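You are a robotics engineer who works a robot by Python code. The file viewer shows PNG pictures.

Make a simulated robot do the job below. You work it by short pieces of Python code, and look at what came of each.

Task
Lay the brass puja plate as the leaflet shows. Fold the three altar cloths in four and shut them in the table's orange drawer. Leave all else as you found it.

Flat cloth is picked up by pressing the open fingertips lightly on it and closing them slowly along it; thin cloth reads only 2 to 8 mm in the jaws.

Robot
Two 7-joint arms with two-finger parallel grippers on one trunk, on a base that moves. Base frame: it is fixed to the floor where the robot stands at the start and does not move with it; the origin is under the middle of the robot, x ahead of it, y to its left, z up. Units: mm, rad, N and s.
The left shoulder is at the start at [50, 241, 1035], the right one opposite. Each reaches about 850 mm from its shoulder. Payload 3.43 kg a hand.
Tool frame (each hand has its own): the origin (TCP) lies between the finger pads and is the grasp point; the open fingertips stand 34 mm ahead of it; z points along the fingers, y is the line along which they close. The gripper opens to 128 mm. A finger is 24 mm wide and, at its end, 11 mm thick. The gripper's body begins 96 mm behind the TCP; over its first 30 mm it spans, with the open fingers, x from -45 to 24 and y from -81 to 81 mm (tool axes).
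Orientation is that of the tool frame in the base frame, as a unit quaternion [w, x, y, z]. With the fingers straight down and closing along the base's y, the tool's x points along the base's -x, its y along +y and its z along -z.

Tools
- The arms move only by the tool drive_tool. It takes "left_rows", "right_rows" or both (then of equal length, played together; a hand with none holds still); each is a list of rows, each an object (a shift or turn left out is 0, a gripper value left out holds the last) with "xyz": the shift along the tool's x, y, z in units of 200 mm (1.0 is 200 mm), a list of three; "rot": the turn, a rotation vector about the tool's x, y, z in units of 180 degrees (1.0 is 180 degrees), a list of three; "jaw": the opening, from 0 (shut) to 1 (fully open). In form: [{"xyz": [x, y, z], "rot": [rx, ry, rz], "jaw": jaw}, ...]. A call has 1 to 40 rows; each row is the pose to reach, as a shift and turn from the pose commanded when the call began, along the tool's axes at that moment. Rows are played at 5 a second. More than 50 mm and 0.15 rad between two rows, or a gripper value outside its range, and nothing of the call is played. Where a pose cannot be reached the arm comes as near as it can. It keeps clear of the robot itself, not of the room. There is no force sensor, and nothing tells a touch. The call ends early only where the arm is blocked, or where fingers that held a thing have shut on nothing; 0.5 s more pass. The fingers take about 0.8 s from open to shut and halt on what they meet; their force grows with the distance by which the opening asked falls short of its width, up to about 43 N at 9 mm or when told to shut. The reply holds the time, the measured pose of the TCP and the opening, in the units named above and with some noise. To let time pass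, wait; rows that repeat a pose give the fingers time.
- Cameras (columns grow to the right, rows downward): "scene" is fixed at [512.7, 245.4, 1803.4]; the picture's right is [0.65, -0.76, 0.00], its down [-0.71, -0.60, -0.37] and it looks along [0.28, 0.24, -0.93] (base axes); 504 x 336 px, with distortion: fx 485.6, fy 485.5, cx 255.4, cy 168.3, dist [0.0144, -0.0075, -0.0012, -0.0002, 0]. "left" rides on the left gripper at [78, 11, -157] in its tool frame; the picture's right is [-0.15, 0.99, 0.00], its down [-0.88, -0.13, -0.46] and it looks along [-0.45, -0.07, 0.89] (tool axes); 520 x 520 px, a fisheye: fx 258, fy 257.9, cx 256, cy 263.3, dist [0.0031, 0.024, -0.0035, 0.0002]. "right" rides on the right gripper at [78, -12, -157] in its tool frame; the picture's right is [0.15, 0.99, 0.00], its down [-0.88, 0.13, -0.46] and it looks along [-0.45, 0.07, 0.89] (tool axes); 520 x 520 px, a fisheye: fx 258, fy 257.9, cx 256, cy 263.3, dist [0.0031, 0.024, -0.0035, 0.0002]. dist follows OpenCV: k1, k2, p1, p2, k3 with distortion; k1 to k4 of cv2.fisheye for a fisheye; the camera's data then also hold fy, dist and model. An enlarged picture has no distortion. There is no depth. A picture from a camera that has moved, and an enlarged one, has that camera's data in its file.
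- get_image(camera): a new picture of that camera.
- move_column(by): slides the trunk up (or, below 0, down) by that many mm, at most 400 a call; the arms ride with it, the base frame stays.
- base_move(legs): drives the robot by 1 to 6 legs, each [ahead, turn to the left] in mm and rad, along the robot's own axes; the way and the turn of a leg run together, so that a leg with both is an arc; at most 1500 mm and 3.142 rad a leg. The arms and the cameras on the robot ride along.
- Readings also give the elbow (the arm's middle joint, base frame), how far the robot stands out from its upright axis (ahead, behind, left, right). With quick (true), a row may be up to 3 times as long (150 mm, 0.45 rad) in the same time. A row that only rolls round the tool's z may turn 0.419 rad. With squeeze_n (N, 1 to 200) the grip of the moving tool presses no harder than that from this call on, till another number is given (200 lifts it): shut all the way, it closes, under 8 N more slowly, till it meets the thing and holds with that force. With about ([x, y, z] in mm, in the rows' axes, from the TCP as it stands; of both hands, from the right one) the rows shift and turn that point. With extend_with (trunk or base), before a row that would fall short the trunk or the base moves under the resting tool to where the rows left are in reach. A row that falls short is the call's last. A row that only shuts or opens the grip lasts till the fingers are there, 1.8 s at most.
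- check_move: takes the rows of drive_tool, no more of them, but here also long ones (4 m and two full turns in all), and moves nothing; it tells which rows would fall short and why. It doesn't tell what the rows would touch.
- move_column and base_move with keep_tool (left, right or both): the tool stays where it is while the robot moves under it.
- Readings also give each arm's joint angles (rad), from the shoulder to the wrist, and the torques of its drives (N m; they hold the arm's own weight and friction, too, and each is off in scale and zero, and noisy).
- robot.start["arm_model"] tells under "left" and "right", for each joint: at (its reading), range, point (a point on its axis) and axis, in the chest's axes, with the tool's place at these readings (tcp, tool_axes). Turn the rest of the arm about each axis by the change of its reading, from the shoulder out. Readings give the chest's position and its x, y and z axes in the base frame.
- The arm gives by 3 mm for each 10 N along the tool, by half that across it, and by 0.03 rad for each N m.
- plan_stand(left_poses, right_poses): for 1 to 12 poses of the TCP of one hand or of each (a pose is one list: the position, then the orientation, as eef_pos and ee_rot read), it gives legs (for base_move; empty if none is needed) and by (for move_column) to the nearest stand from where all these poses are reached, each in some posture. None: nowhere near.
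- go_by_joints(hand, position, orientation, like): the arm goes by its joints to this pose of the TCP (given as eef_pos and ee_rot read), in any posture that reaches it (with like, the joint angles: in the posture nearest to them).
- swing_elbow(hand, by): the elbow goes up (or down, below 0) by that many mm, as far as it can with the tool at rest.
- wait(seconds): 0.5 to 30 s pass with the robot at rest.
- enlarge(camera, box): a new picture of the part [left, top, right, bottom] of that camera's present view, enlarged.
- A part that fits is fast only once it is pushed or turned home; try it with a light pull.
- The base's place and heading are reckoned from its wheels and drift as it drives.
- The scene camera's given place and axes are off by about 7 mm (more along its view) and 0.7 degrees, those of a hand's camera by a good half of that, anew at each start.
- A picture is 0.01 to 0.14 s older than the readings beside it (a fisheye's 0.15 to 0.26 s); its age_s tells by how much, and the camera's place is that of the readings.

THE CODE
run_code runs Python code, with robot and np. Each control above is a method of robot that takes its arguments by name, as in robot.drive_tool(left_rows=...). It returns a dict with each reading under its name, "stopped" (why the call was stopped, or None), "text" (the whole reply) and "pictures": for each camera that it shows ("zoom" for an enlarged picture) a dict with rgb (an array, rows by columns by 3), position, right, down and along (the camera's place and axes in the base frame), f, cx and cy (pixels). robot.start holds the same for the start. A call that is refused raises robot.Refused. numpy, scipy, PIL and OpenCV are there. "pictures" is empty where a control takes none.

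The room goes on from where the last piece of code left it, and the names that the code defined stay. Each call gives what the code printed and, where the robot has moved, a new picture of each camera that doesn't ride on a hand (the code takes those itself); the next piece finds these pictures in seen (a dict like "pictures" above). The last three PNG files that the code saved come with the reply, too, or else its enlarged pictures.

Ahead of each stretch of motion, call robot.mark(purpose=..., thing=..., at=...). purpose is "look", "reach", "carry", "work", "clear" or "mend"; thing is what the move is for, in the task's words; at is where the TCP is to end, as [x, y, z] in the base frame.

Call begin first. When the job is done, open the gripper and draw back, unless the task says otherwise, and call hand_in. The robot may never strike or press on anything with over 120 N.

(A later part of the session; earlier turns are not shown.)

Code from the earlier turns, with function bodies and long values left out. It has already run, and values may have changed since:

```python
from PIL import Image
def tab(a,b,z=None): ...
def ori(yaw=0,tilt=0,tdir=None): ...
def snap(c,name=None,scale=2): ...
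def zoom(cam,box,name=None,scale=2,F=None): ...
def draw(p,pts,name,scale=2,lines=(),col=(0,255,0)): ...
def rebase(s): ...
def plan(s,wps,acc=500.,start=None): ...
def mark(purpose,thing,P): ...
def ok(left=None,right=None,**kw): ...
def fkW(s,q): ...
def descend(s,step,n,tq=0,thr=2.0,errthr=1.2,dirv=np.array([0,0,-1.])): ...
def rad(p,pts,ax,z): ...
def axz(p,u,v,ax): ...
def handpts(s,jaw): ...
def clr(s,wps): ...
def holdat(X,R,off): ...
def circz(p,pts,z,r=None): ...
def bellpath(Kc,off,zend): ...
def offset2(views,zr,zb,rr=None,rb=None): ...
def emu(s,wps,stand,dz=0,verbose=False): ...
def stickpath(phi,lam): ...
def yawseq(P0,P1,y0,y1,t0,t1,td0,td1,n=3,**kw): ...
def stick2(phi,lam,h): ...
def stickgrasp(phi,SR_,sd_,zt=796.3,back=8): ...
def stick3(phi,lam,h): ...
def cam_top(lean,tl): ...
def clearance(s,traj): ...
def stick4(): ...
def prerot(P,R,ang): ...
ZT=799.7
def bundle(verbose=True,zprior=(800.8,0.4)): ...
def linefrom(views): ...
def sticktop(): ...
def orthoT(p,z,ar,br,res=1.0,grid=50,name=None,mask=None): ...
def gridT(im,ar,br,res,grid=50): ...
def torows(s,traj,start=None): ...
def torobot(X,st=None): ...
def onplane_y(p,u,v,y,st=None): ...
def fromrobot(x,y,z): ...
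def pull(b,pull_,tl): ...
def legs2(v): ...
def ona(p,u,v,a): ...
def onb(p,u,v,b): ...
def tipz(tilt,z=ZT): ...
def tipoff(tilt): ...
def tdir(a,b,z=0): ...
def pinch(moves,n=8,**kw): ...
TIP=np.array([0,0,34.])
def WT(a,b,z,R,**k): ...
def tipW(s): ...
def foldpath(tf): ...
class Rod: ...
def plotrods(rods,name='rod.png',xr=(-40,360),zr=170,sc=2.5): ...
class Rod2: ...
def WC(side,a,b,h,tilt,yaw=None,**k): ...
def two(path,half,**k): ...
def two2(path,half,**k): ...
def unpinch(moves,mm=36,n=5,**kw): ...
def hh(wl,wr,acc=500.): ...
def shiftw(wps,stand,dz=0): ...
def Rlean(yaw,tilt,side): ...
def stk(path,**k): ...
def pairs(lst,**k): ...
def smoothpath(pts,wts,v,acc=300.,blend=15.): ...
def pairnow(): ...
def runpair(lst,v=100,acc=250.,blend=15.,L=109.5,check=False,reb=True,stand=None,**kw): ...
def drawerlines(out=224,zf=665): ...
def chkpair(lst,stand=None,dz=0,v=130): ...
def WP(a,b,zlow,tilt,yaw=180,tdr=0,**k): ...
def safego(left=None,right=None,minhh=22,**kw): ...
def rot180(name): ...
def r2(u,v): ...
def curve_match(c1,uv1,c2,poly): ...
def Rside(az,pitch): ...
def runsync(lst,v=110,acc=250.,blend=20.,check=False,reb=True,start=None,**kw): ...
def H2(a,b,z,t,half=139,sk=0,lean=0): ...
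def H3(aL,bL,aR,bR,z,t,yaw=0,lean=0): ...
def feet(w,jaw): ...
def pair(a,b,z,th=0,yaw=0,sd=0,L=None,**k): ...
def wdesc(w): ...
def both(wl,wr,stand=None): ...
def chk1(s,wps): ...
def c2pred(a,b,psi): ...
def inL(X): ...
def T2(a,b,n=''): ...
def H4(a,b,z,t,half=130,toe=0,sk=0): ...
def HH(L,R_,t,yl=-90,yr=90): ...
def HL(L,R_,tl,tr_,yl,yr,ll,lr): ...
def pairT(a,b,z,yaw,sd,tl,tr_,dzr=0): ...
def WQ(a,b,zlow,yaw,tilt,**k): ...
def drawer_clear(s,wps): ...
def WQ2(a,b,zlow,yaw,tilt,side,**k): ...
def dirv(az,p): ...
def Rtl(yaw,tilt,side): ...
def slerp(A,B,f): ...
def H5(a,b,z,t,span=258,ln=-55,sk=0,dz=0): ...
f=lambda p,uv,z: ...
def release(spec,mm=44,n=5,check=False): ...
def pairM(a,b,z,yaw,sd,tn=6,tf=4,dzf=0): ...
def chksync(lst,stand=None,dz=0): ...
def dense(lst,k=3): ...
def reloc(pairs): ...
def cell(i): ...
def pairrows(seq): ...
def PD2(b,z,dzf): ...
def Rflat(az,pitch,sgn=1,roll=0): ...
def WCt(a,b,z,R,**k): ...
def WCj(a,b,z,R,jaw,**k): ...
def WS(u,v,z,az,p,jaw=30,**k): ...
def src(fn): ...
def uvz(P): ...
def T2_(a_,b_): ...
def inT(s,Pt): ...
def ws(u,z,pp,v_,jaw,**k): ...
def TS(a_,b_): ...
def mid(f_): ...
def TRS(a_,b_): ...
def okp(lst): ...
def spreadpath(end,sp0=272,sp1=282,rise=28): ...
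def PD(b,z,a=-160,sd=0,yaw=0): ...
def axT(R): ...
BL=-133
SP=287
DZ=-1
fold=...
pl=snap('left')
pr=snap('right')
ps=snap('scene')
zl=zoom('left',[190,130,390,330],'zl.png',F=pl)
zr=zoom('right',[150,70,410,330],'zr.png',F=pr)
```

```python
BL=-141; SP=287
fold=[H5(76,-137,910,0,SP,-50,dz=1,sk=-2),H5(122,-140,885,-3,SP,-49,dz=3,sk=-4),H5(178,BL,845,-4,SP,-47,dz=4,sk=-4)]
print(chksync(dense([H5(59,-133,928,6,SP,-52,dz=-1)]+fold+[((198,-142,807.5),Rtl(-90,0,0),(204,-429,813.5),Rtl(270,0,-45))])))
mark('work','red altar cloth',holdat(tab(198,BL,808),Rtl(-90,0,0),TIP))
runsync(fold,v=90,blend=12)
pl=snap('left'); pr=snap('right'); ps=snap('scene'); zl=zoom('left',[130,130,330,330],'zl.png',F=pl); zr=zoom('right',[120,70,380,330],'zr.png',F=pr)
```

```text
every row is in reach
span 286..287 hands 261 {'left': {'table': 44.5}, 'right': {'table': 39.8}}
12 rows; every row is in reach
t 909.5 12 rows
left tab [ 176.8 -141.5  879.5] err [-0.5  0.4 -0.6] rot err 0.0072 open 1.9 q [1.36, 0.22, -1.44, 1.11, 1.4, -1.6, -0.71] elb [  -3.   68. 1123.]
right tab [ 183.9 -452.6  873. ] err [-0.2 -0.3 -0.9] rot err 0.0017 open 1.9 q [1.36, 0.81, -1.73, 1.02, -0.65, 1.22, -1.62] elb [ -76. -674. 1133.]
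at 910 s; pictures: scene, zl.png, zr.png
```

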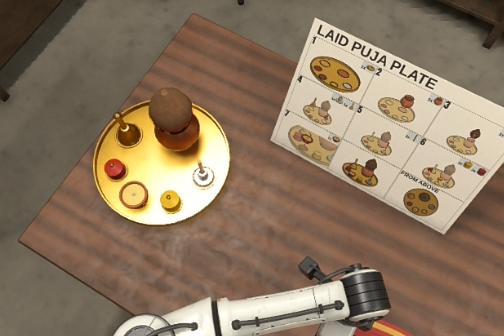

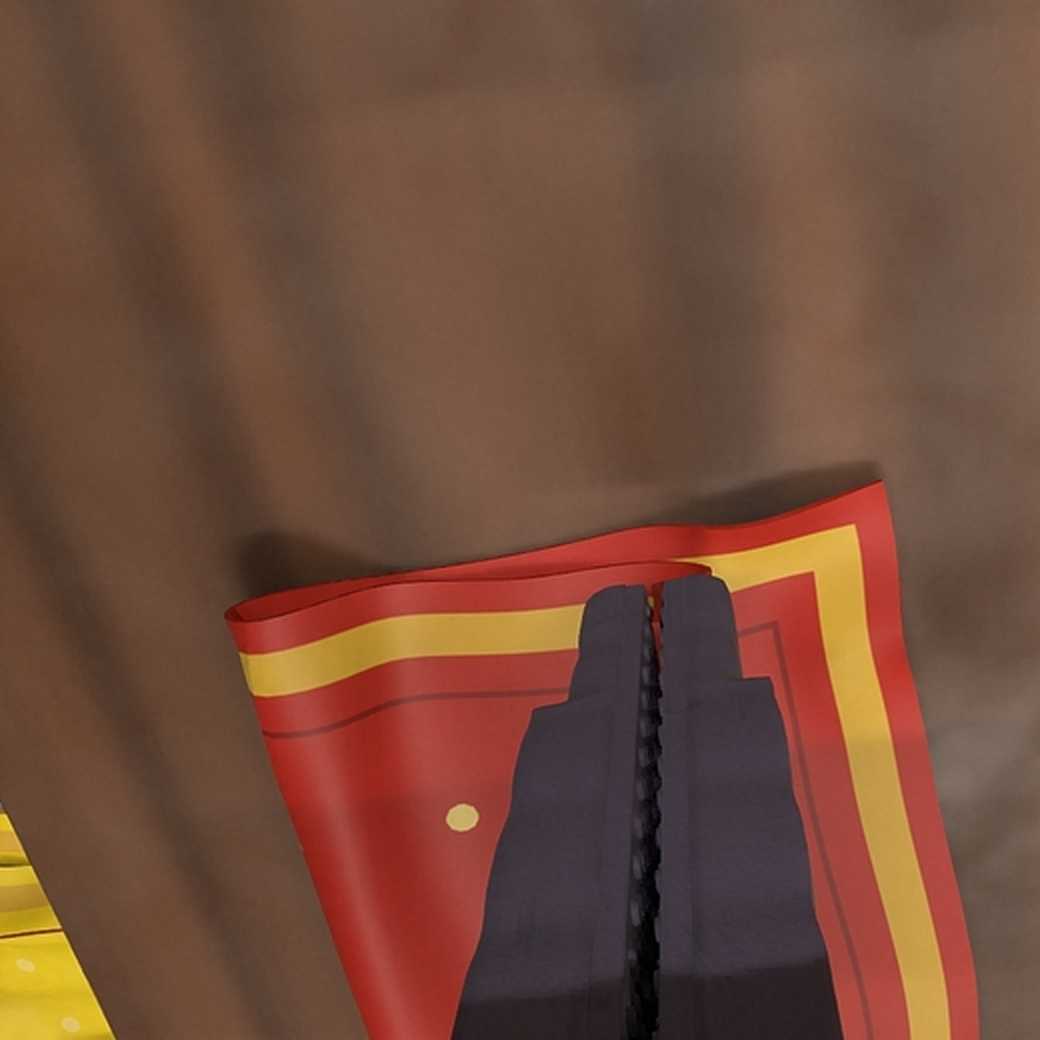

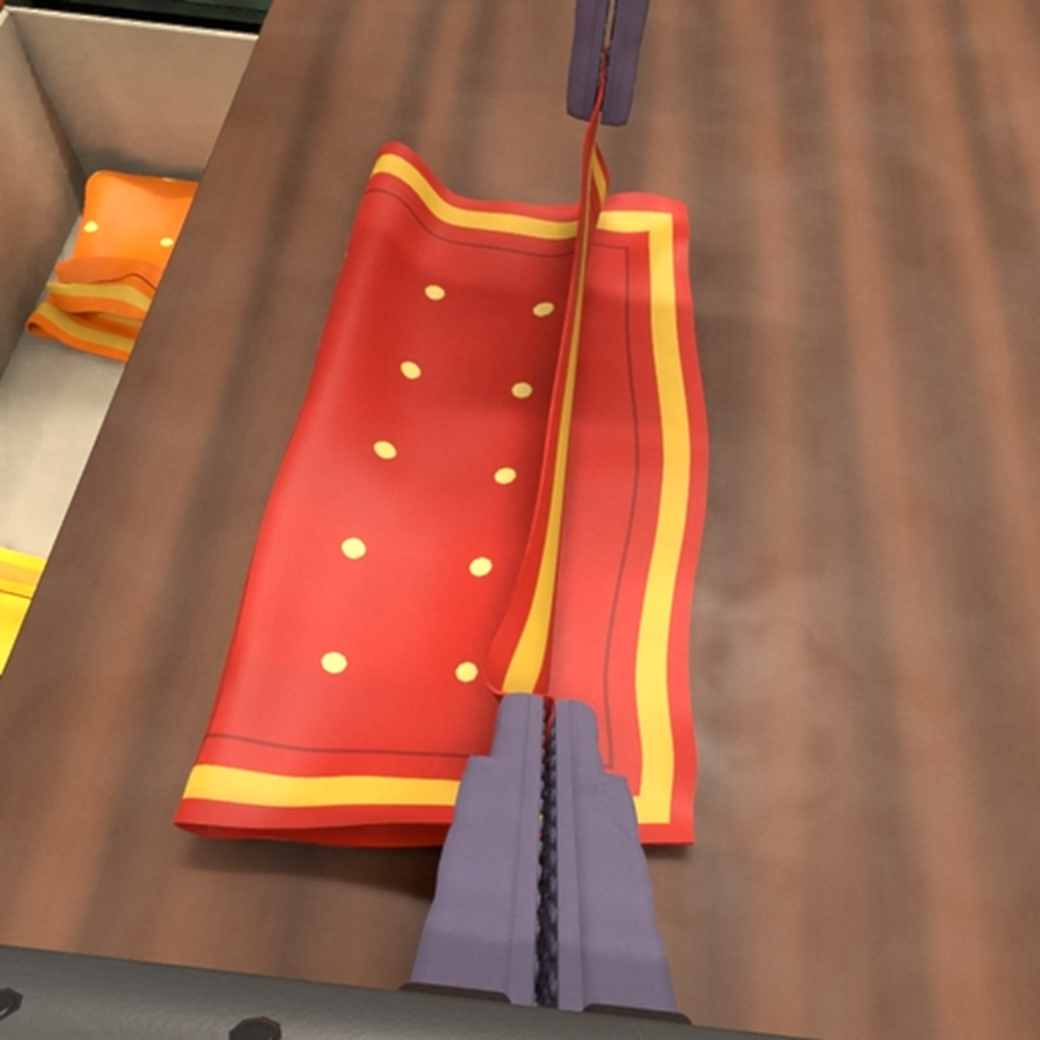

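```python
print('top dot',T2_((462,817),(434,292)))
for uv in [(434,292),(410,370),(385,450),(353,548),(334,662)]: print('row1',f(zr,uv,803))
for uv in [(543,309),(521,390),(505,476),(481,566),(466,672)]: print('row2',f(zr,uv,803),f(zr,uv,809))
print('tube left',T2_((224,615),(390,143)),'LL',T2_((882,480),(686,203)),'LR',f(zr,(694,843),801))
print('tube right',[f(zr,(175,824),z).tolist() for z in (803,812,820)])
print('top left edge',T2_((400,692),(432,236)),'bottom left edge',[f(zl,uv,801).tolist() for uv in [(420,568),(550,547),(660,526)]])
print('top right line',[f(zr,uv,z).tolist() for uv,z in [((210,736),815),((330,748),808),((460,755),806)]],'bottom right edge',[f(zr,uv,801).tolist() for uv in [(280,843),(380,845),(445,842)]])
```

```text
top dot (array([ 112.4, -200.6,  802.8]), 0.2)
row1 [ 112.7 -200.9  803. ]
row1 [ 109.8 -247.2  803. ]
row1 [ 107.  -290.2  803. ]
row1 [ 103.4 -337.8  803. ]
row1 [ 105.9 -386.3  803. ]
row2 [ 160.8 -204.1  803. ] [ 161.4 -212.   809. ]
row2 [ 156.6 -251.5  803. ] [ 157.4 -258.2  809. ]
row2 [ 155.5 -296.6  803. ] [ 156.2 -302.1  809. ]
row2 [ 151.7 -339.6  803. ] [ 152.6 -344.1  809. ]
row2 [ 152.3 -384.6  803. ] [ 153.2 -387.9  809. ]
tube left (array([  82.9, -134.8,  820.9]), 2.1) LL (array([ 219.2, -128.9,  805. ]), 0.5) LR [ 235.5 -437.8  801. ]
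tube right [[67.2, -450.9, 803.0], [71.7, -453.3, 812.0], [75.8, -455.5, 820.0]]
top left edge (array([ 106. , -165.4,  802.6]), 0.3) bottom left edge [[117.5, -136.7, 801.0], [147.2, -135.6, 801.0], [171.7, -134.0, 801.0]]
top right line [[76.3, -424.0, 815.0], [112.6, -420.9, 808.0], [155.1, -417.5, 806.0]] bottom right edge [[101.1, -452.9, 801.0], [133.2, -450.0, 801.0], [154.0, -446.6, 801.0]]
at 910 s; pictures: none, as the robot has not moved
```

```python
fin=[((189,-141,856),Rtl(-90,-4,0),(196,-427.5,861),Rtl(270,-4,-46)),((197.5,-140.5,834),Rtl(-90,-3,0),(204,-427,839),Rtl(270,-3,-46)),((199.5,-140.5,817),Rtl(-90,-2,0),(206,-426.5,822),Rtl(270,-2,-45))]
mark('work','red altar cloth',holdat(tab(199,-140.5,807.5),Rtl(-90,0,0),TIP))
runsync(fin,v=55,blend=10)
pl=snap('left'); pr=snap('right'); ps=snap('scene'); zl=zoom('left',[120,130,330,340],'zl.png',F=pl); zr=zoom('right',[110,40,400,330],'zr.png',F=pr)
```

```text
span 286..287 hands 260 {'left': {'table': 16.9}, 'right': {'table': 13.4}}
7 rows; every row is in reach
t 911.5 7 rows
left tab [ 201.1 -140.8  850.8] err [-0.4  0.3  0.2] rot err 0.0048 open 1.9 q [1.33, 0.16, -1.45, 0.95, 1.36, -1.53, -0.81] elb [  -3.   49. 1112.]
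right tab [ 207.1 -450.3  845.8] err [-0.3 -0.3  0.2] rot err 0.004 open 1.9 q [1.33, 0.7, -1.75, 0.85, -0.65, 1.22, -1.7] elb [ -57. -648. 1120.]
at 911 s; pictures: scene, zl.png, zr.png
```

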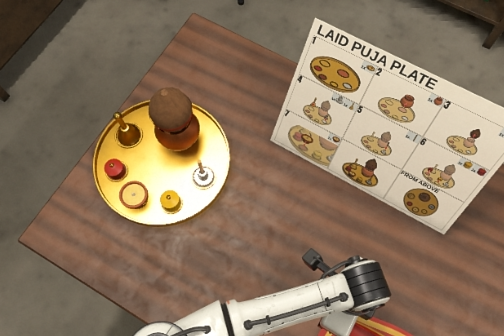

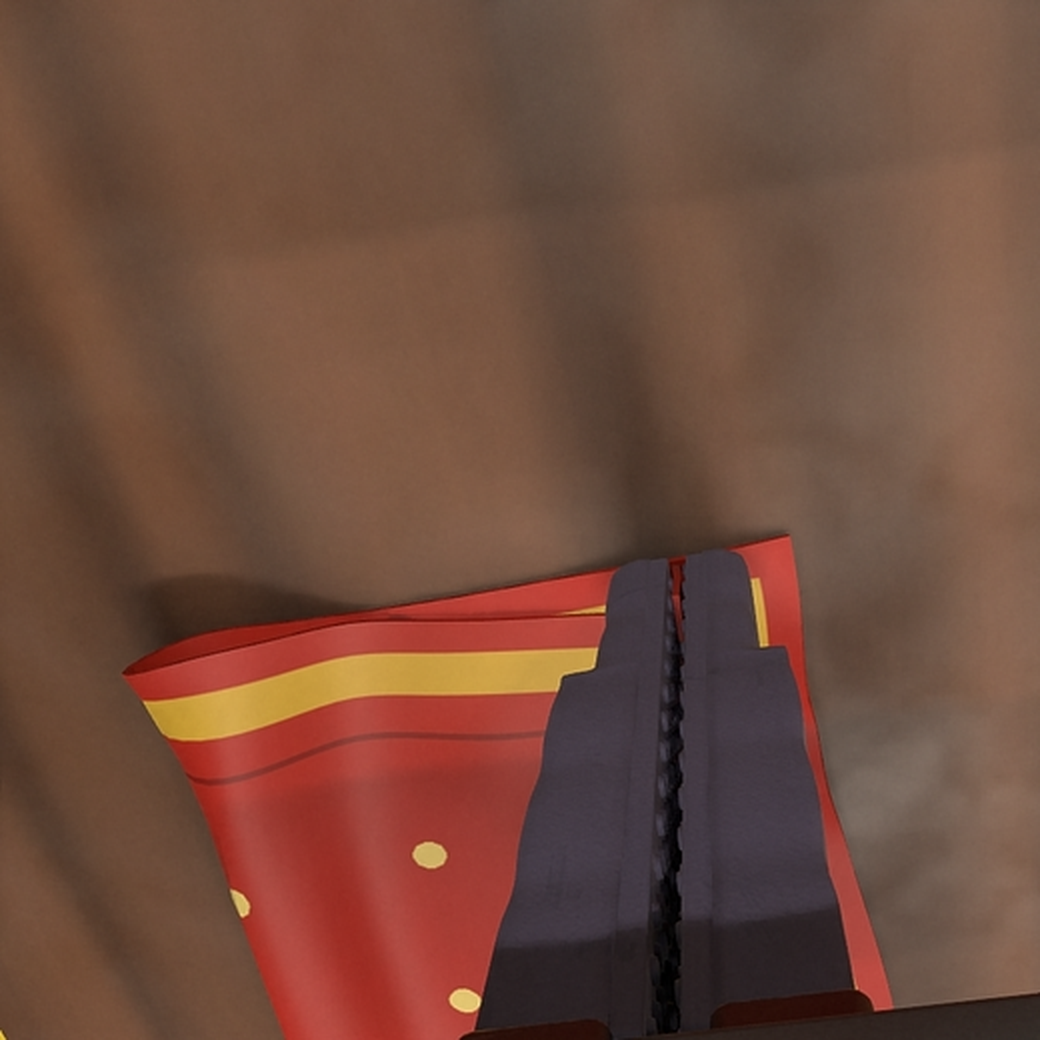

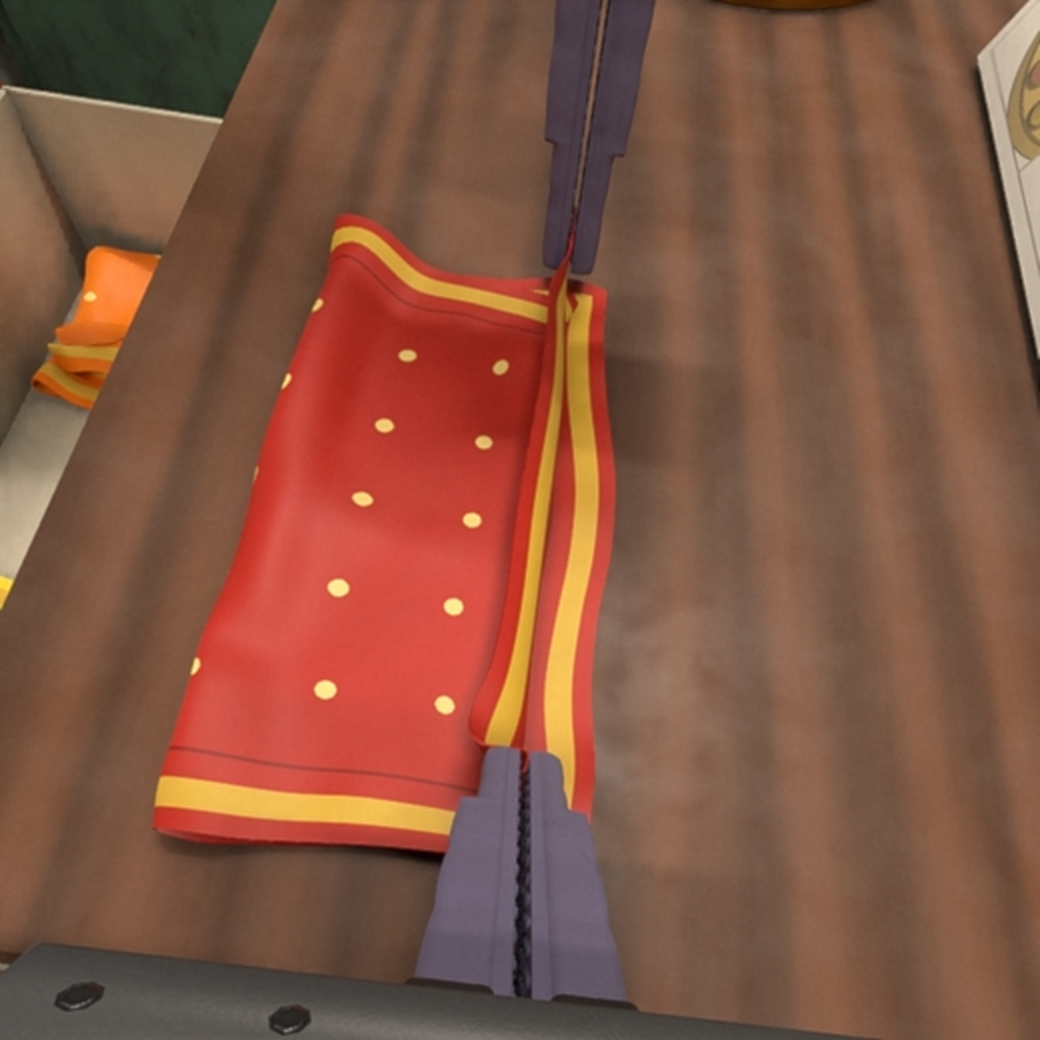

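```python
print('top dot',T2_((429,855),(407,355)),T2_((465,1000),(384,425)))
for uv in [(407,355),(384,425),(362,498),(338,588),(325,690)]: print('row1',f(zr,uv,802.5))
for uv in [(501,367),(484,442),(472,520),(453,606),(444,705)]: print('row2',f(zr,uv,802.5))
print('tube left',T2_((122,672),(338,215)),'LL',T2_((789,535),(607,289)))
print('far edge',[f(zr,uv,801).tolist() for uv in [(604,360),(612,440),(615,500),(605,590),(595,680),(594,760),(591,815)]])
print('top left line',[f(zl,uv,803).tolist() for uv in [(380,732),(460,737),(535,735)]],'edge',[f(zl,uv,803).tolist() for uv in [(380,619),(500,620),(600,615)]],'bottom left edge',[f(zl,uv,801).tolist() for uv in [(380,610),(500,590),(610,570)]])
print('top right line',[f(zr,uv,z).tolist() for uv,z in [((172,747),812),((300,768),803),((475,790),804)]])
```

```text
top dot (array([ 128. , -202.1,  801.4]), 0.7) (array([ 125. , -248.6,  801.3]), 0.6)
row1 [ 129.1 -204.   802.5]
row1 [ 126.1 -250.5  802.5]
row1 [ 124.1 -294.1  802.5]
row1 [ 123.2 -342.3  802.5]
row1 [ 127.6 -389.9  802.5]
row2 [ 174.8 -203.   802.5]
row2 [ 172.6 -252.3  802.5]
row2 [ 173.1 -298.   802.5]
row2 [ 171.1 -343.7  802.5]
row2 [ 174.1 -390.   802.5]
tube left (array([  85.5, -137.9,  818.4]), 0.8) LL (array([ 222. , -133.5,  801.2]), 1.0)
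far edge [[224.7, -185.9, 801.0], [231.9, -238.2, 801.0], [235.5, -274.3, 801.0], [234.0, -324.4, 801.0], [232.7, -369.2, 801.0], [234.8, -404.8, 801.0], [235.2, -427.6, 801.0]]
top left line [[125.9, -166.7, 803.0], [143.5, -170.2, 803.0], [160.3, -171.8, 803.0]] edge [[133.8, -139.8, 803.0], [159.0, -143.4, 803.0], [180.2, -145.0, 803.0]] bottom left edge [[133.5, -138.6, 801.0], [160.0, -137.5, 801.0], [183.7, -136.2, 801.0]]
top right line [[83.1, -425.2, 812.0], [125.4, -423.7, 803.0], [190.8, -424.4, 804.0]]
at 911 s; pictures: none, as the robot has not moved
```

```python
def HH2(l,r,t,ln): return (l,Rtl(-90,t,0),r,Rtl(270,t,ln))
re=[HH2((168,-139,862),(178,-425.5,866),-3,-46),HH2((118,-135,906),(130,-421.5,906),0,-48),HH2((82,-133,924),(96,-419.5,921),2,-50),
    HH2((90,-133,904),(102,-419.5,904),0,-50),HH2((124,-133,884),(136,-419.5,888),-3,-49),HH2((178,-133,848),(194,-419,858),-4,-47),HH2((188,-133,831),(202,-419,839),-3,-46),HH2((193,-133,817),(205,-419,822),-2,-45)]
mark('mend','red altar cloth',holdat(tab(194,-133,807.5),Rtl(-90,0,0),TIP))
runsync(re,v=85,blend=10)
pl=snap('left'); pr=snap('right'); ps=snap('scene'); zl=zoom('left',[120,130,330,340],'zl.png',F=pl); zr=zoom('right',[110,40,400,330],'zr.png',F=pr)
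```

```text
span 286..287 hands 258 {'left': {'table': 16.9}, 'right': {'table': 13.4}}
22 rows; every row is in reach
t 916.3 22 rows
left tab [ 193.6 -133.3  851. ] err [ 0.6  0.4 -0. ] rot err 0.0053 open 1.9 q [1.33, 0.21, -1.46, 1.03, 1.37, -1.52, -0.78] elb [  -5.   64. 1113.]
right tab [ 205.8 -443.6  845.8] err [-0.   0.6  0.2] rot err 0.0068 open 1.9 q [1.32, 0.7, -1.74, 0.87, -0.66, 1.2, -1.69] elb [ -58. -649. 1120.]
at 916 s; pictures: scene, zl.png, zr.png
```

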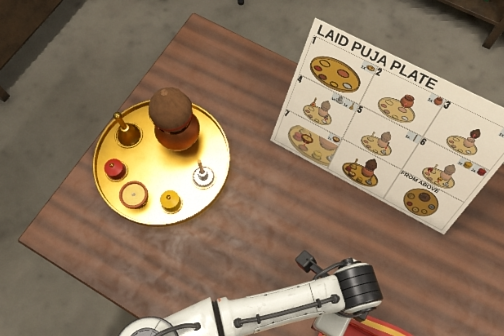

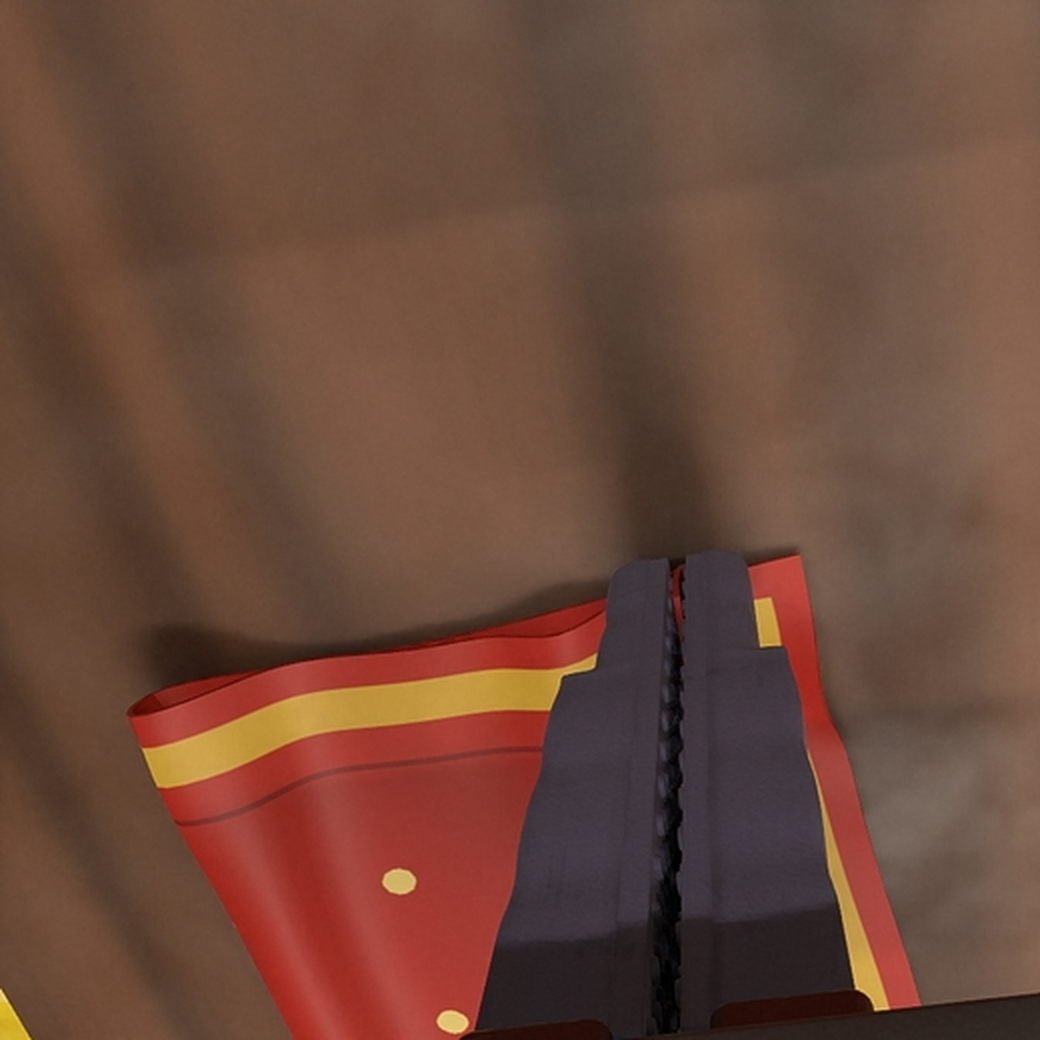

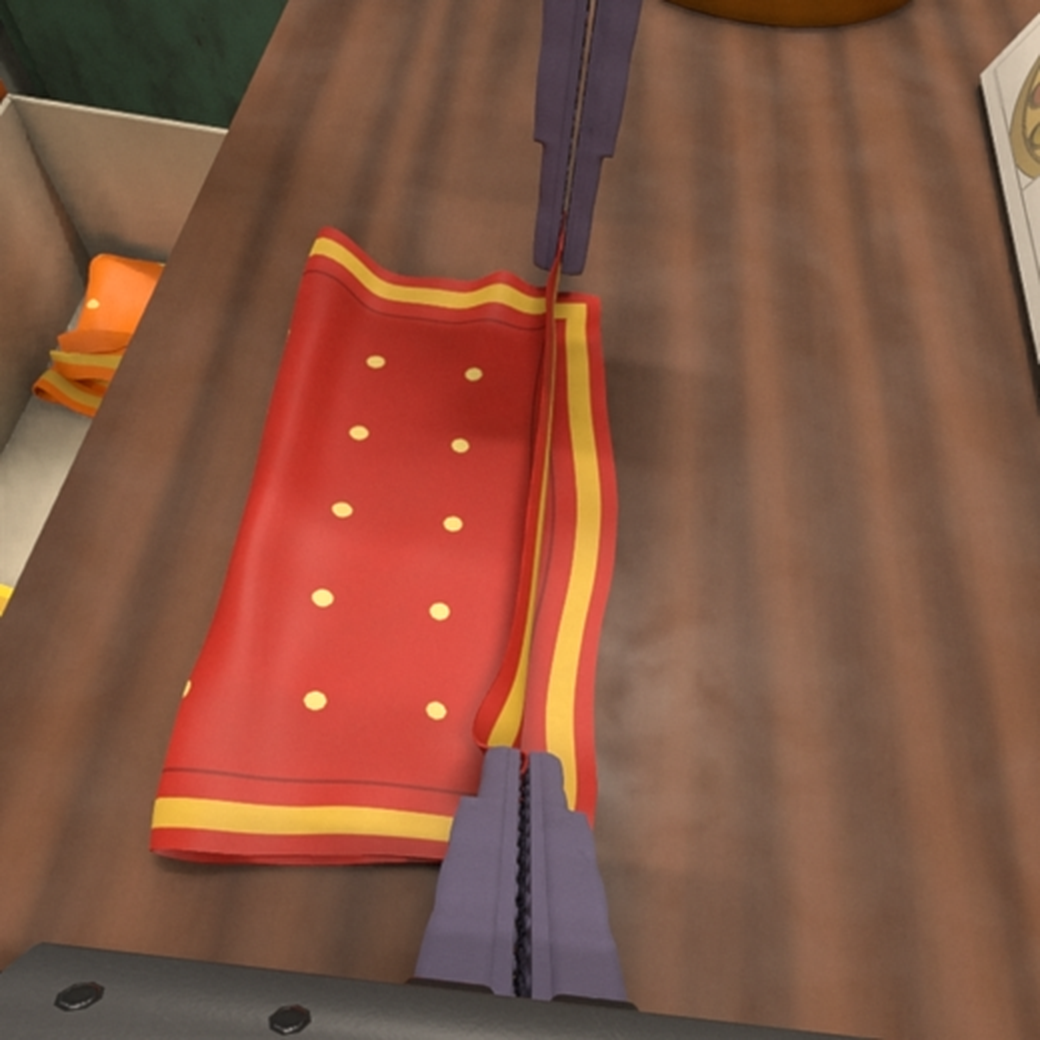

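```python
print('top dot',T2_((399,881),(375,361)),T2_((452,1021),(358,433)))
for uv in [(375,361),(358,433),(342,510),(322,598),(315,700)]: print('row1',f(zr,uv,802.5))
for uv in [(473,374),(460,445),(453,524),(439,611),(436,711)]: print('row2',f(zr,uv,802.5))
print('tube left',T2_((127,714),(326,226)),'LL',T2_((799,555),(598,296)))
print('far edge',[f(zr,uv,801).tolist() for uv in [(604,370),(613,450),(617,510),(608,595),(597,685),(596,765),(594,820)]])
print('top left line',[f(zl,uv,803).tolist() for uv in [(340,769),(440,758),(535,749)]],'edge',[f(zl,uv,803).tolist() for uv in [(350,657),(450,641),(550,635)]],'bottom left edge',[f(zl,uv,801).tolist() for uv in [(450,636),(520,622),(600,600)]])
print('top right line',[f(zr,uv,z).tolist() for uv,z in [((165,770),812),((300,783),803),((475,792),804)]])
z_=zoom('right',[130,265,250,325],'zr.png',F=pr); z2_=zoom('right',[180,70,300,150],'z2.png',F=pr)
```

```text
top dot (array([ 110.3, -201.7,  800.5]), 0.4) (array([ 111.2, -248.7,  800.4]), 0.4)
row1 [ 111.6 -204.8  802.5]
row1 [ 112.6 -251.4  802.5]
row1 [ 114.5 -296.2  802.5]
row1 [ 115.8 -342.2  802.5]
row1 [ 123.1 -388.8  802.5]
row2 [ 158.7 -203.5  802.5]
row2 [ 159.1 -249.4  802.5]
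row2 [ 162.7 -295.   802.5]
row2 [ 163.6 -340.6  802.5]
row2 [ 169.6 -386.5  802.5]
tube left (array([  76.2, -139.3,  817.7]), 1.7) LL (array([ 215.1, -131.1,  800.9]), 0.3)
far edge [[221.9, -184.8, 801.0], [229.9, -236.6, 801.0], [234.1, -272.2, 801.0], [233.2, -319.3, 801.0], [231.8, -364.2, 801.0], [234.1, -399.6, 801.0], [235.0, -422.3, 801.0]]
top left line [[106.6, -167.1, 803.0], [130.2, -167.4, 803.0], [152.1, -167.9, 803.0]] edge [[117.6, -139.9, 803.0], [140.0, -139.1, 803.0], [161.5, -140.7, 803.0]] bottom left edge [[139.6, -138.9, 801.0], [155.3, -137.7, 801.0], [173.2, -135.1, 801.0]]
top right line [[82.1, -428.5, 812.0], [125.3, -423.5, 803.0], [189.3, -418.5, 804.0]]
at 916 s; pictures: zr.png, z2.png
```

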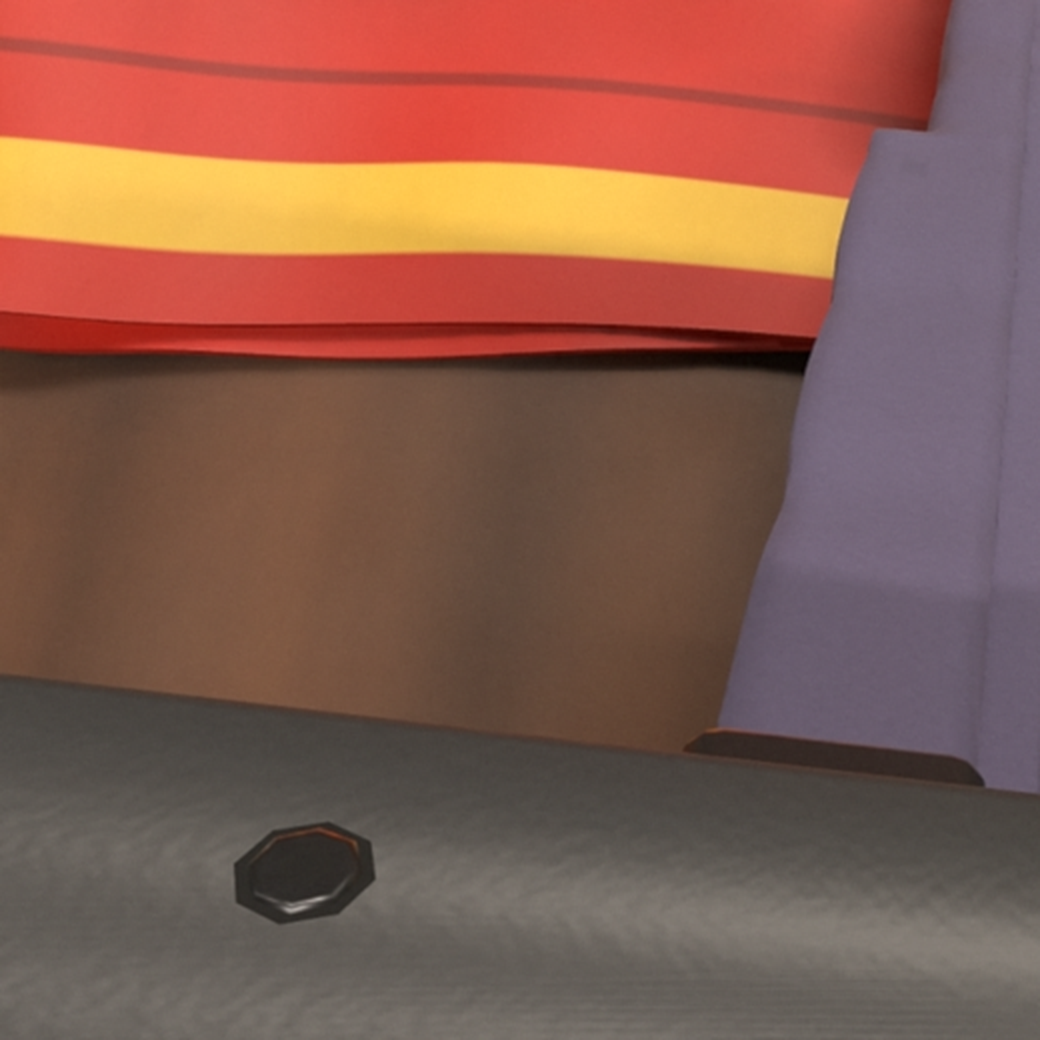

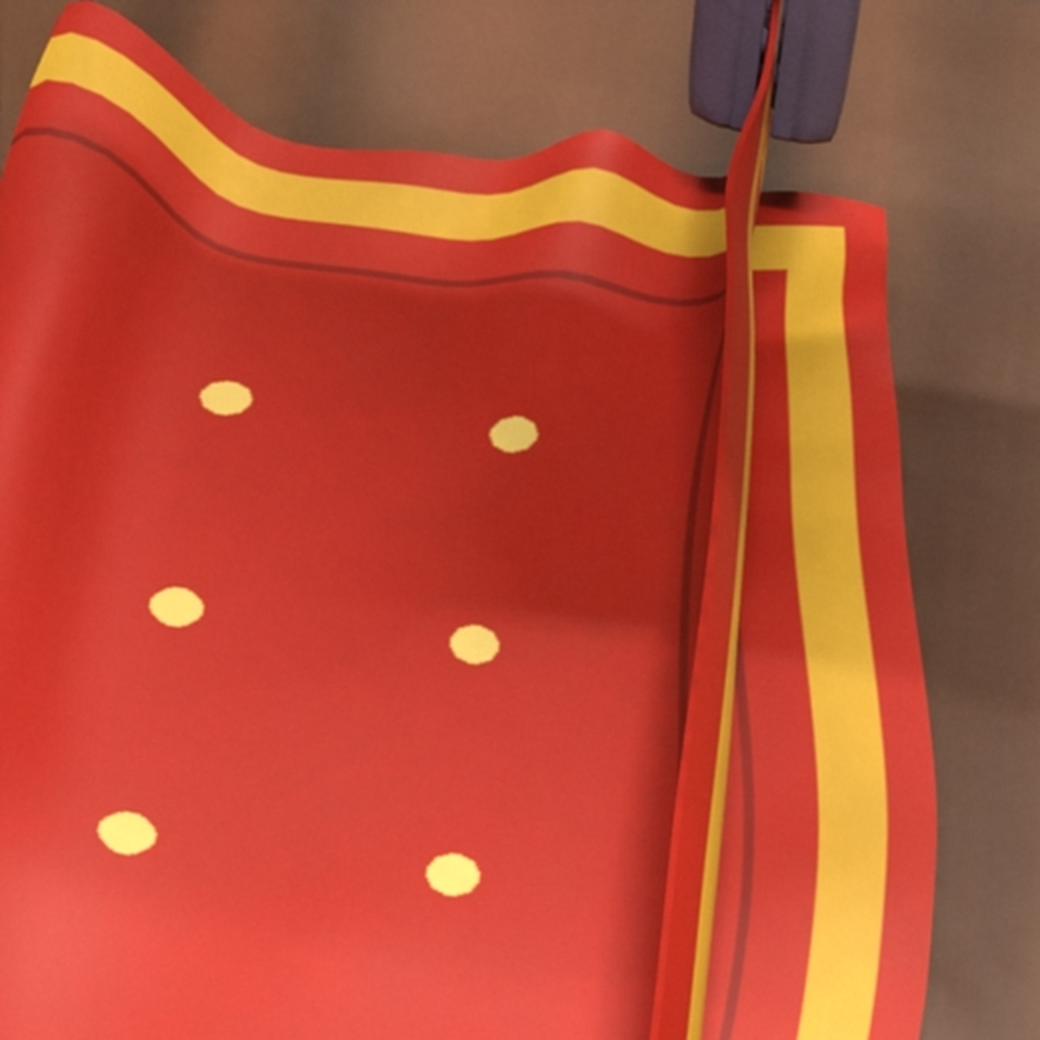

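```python
fin=[((194.5,-133.5,807.5),Rtl(-90,0,0),(206,-419.5,813.5),Rtl(270,0,-45))]
mark('work','red altar cloth',holdat(tab(*fin[-1][0]),fin[-1][1],TIP))
runsync(fin,v=45,blend=8)
rebase('left'); rebase('right')
sp={'left':((22.5,0,0),Rtl(-90,0,0)),'right':((23,0,-1),Rtl(270,0,-45))}
mark('clear','red altar cloth',holdat(tab(217,-133.5,808),Rtl(-90,0,0),TIP))
r=release(sp)
pl=snap('left'); pr=snap('right','r.png'); zl=zoom('left',[90,205,290,305],'zl.png',F=pl)
im=orthoT(pl,801.5,(20,260),(-240,-80),res=0.25,grid=20,name='o.png')
```

```text
span 286..286 hands 260 {'left': {'table': 7.8}, 'right': {'table': 5.3}}
3 rows; every row is in reach
t 917.4 3 rows
left tab [ 195.  -132.7  842.7] err [-0.3 -0.9 -1.2] rot err 0.0045 open 1.9 q [1.32, 0.22, -1.47, 1.06, 1.34, -1.49, -0.74] elb [  -7.   69. 1109.]
right tab [ 205.8 -443.6  839.2] err [ 0.2  0.1 -1.7] rot err 0.0038 open 1.9 q [1.31, 0.72, -1.74, 0.9, -0.67, 1.16, -1.71] elb [ -61. -652. 1117.]
t 924.0 6 rows
left tab [ 217.1 -132.8  841.3] err [0.3 0.3 1.4] rot err 0.0067 open 43.7 q [1.33, 0.15, -1.46, 0.89, 1.34, -1.48, -0.85] elb [  -4.   46. 1111.]
right tab [ 229.  -443.6  836.7] err [-0.2 -0.1  1.4] rot err 0.003 open 43.9 q [1.3, 0.6, -1.71, 0.68, -0.65, 1.25, -1.77] elb [ -43. -622. 1108.]
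at 924 s; pictures: scene, r.png, zl.png, o.png
```

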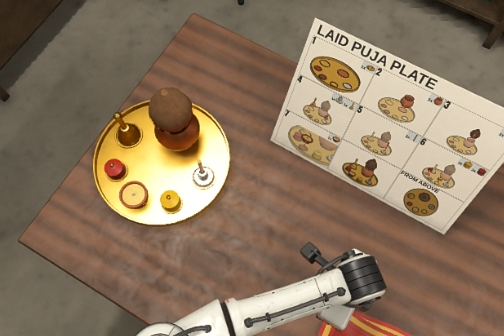

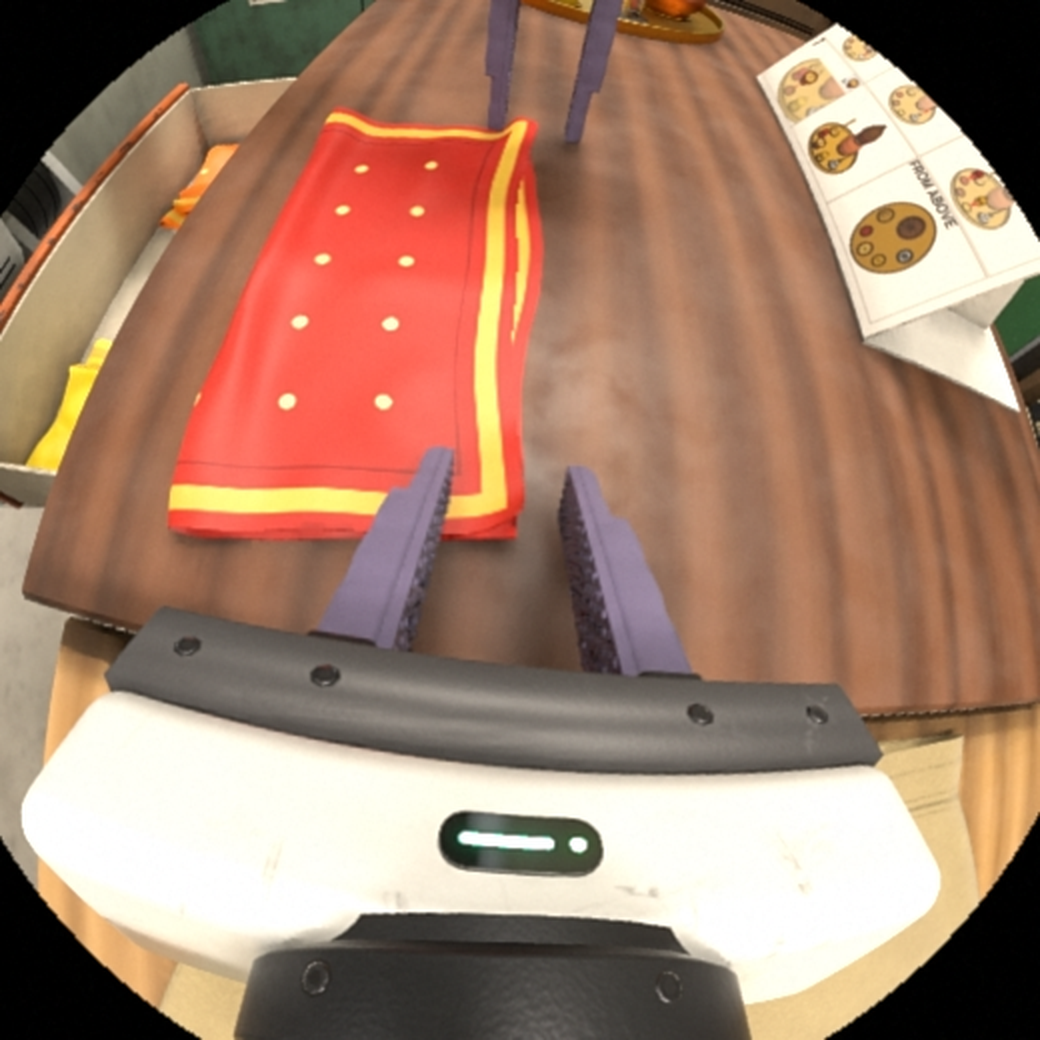

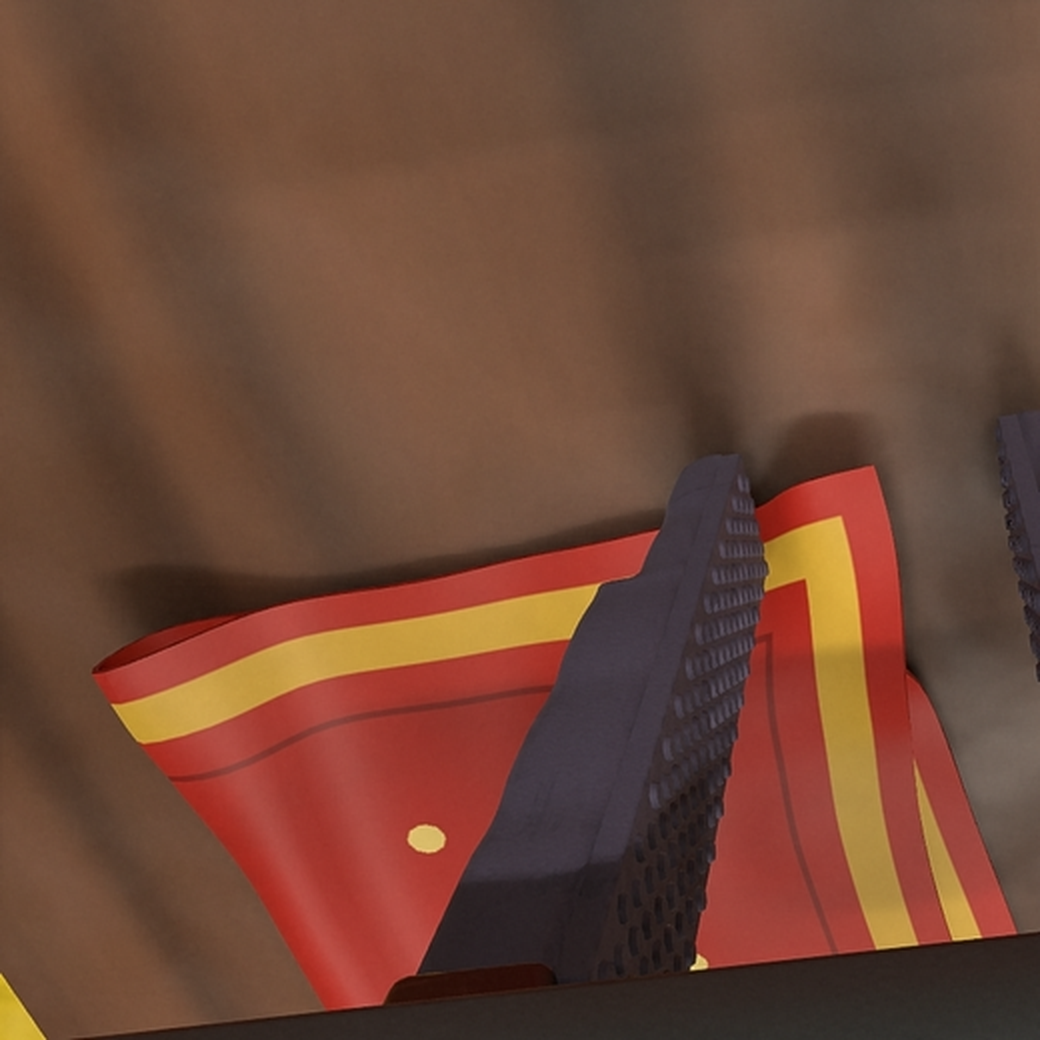

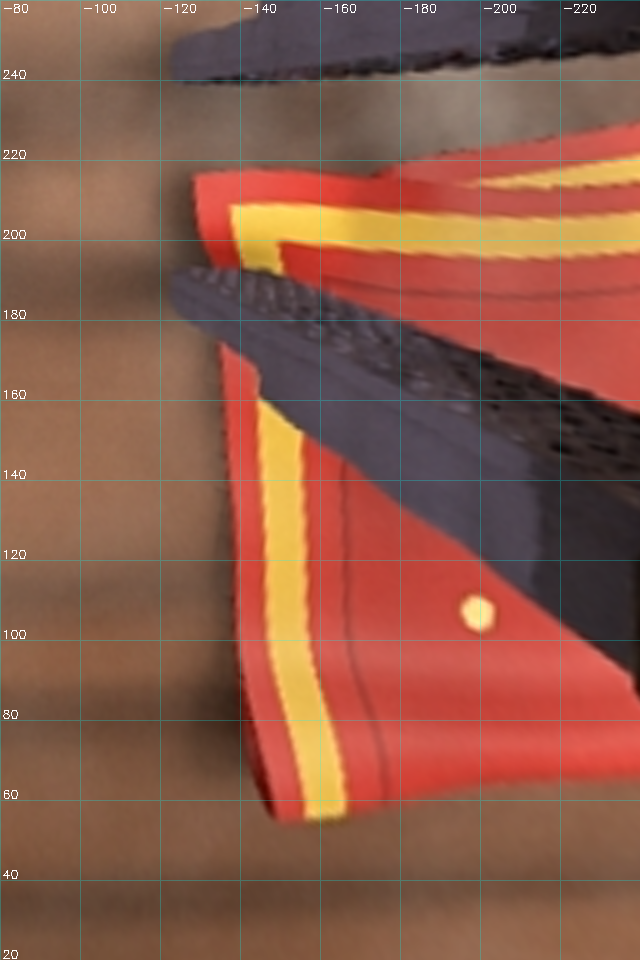

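```python
Ea,Eb,EY=87,-174.5,3
E1=pairM(Ea,Eb,ZT+32,EY,0)
l=np.array(E1[0])
wl=[WT(217,-135,846,ori(-92,-1,0)),WT(l[0]+8,l[1],ZT+48,E1[1],jaw=40),WT(*l,E1[1])]
wr=[WT(230,-417,850,Rtl(275,0,-42)),WT(84,-325,ZT+62,E1[3],jaw=40,v=150,w=0.7),WT(79,-222,ZT+46,E1[3]),WT(*E1[2],E1[3])]
print(hh(wl,wr)); rebase('left'); rebase('right')
print(clearance('left',plan('left',wl)),clearance('right',plan('right',wr)))
print(ok(left=wl,right=wr))
up=[pairM(87,-190,ZT+2,3,0),pairM(80,-220,ZT+135,1,0),pairM(50,-270,ZT+272,0,0),pairM(25,-240,ZT+310,0,0)]
layR=[PD(-70,1095,a=-150),PD(-15,1030,a=-153),PD(-12,955,a=-153),PD(-45,932,a=-153),PD(-140,921),PD(-200,887),PD(-250,830),PD(-258,778),PD(-205,727),PD(-165,670),PD(-145,670),PD(-145,880)]
pre=[(tuple(l),E1[1],E1[2],E1[3])]
for st in [(-475,-225,0),(-475,-238,13),(-475,-243,18)]:
    wl_=[WT(*x[0],x[1]) for x in pre+up]+shiftw([WT(*x[0],x[1]) for x in dense(layR,2)],st); wr_=[WT(*x[2],x[3]) for x in pre+up]+shiftw([WT(*x[2],x[3]) for x in dense(layR,2)],st)
    wl_=[wl[0],wl[1]]+wl_; wr_=[wr[0],wr[1]]+wr_
    t=robot.check_move(left_rows=torows('left',[(w['P'],w['R'],0) for w in wl_]),right_rows=torows('right',[(w['P'],w['R'],0) for w in wr_]))['text']
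    print(st,len(wl_),' | '.join(x[:200] for x in t.split('\n')))
```

```text
[256, 243, 225, 207, 182, 152, 126, 105, 89, 72, 53, 41, 47, 56, 51, 49, 42, 39]
{'pot': (344, 0), 'bell': (469, 0), 'stick': (282, 0), 'red': (447, 0), 'yellow': (318, 0), 'lamp': (373, 0), 'leaflet': (212, 0), 'table': (24.3, 0)} {'pot': (452, 17), 'bell': (556, 17), 'stick': (381, 17), 'red': (508, 17), 'yellow': (375, 17), 'lamp': (426, 17), 'leaflet': (244, 0), 'table': (21.1, 0)}
18 rows; every row is in reach
True
(-475, -225, 0) 30 right hand would fall short: row 9, 10, 11, 12, 13, 14 (row 9: the arm would meet the robot's body; short by 43.0 mm and 0.0 rad; another posture of the arm reaches the last pose; with extend_with the
(-475, -238, 13) 30 every row is in reach
(-475, -243, 18) 30 left hand would fall short: row 22 (row 22: the arm would meet the robot's body; short by 18.0 mm and 0.0 rad; another posture of the arm reaches the last pose; with extend_with the robot looks for a
at 924 s; pictures: scene
```

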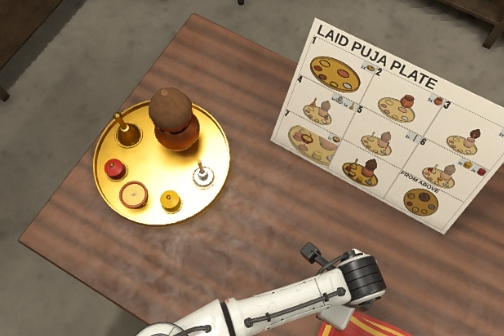

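```python
mark('reach','red altar cloth',wr[-1]['P'])
r=safego(left=wl,right=wr,minhh=28)
print(tipW('left'),tipW('right'))
E0=pairM(Ea,Eb,ZT+2,EY,0); w1=WT(*E0[0],E0[1]); w2=WT(*E0[2],E0[3])
zl=zoom('left',[180,170,350,340]); zr=zoom('right',[180,150,350,320])
draw(zl,[],'zl.png',2,feet(w1,40)+feet(w2,40)); draw(zr,[],'zr.png',2,feet(w1,40)+feet(w2,40))
a=orthoT(zl,802.3,(40,240),(-230,-110),0.25,20); b=orthoT(zr,802.3,(40,240),(-230,-110),0.25,20)
Image.fromarray(np.hstack([a,b])).save('o.png')
```

```text
18 rows; every row is in reach
t 928.3 18 rows
left tab [ 195.1 -168.4  864.9] err [-0.3 -0.5  0.5] rot err 0.0092 open 40.8 q [1.37, 0.09, -1.48, 0.89, 1.43, -1.54, -2.3] elb [1.000e+00 2.700e+01 1.125e+03]
right tab [  82.7 -175.1  866. ] err [ 0.7  0.5 -0.5] rot err 0.0042 open 41.0 q [1.68, 0.03, -1.97, 1.48, -1.52, 1.17, -1.73] elb [   9. -454. 1210.]
[ 192.81815289 -168.61017229  830.97962657] [  86.07777937 -174.89000405  832.17184039]
at 928 s; pictures: scene, zl.png, zr.png, o.png
```

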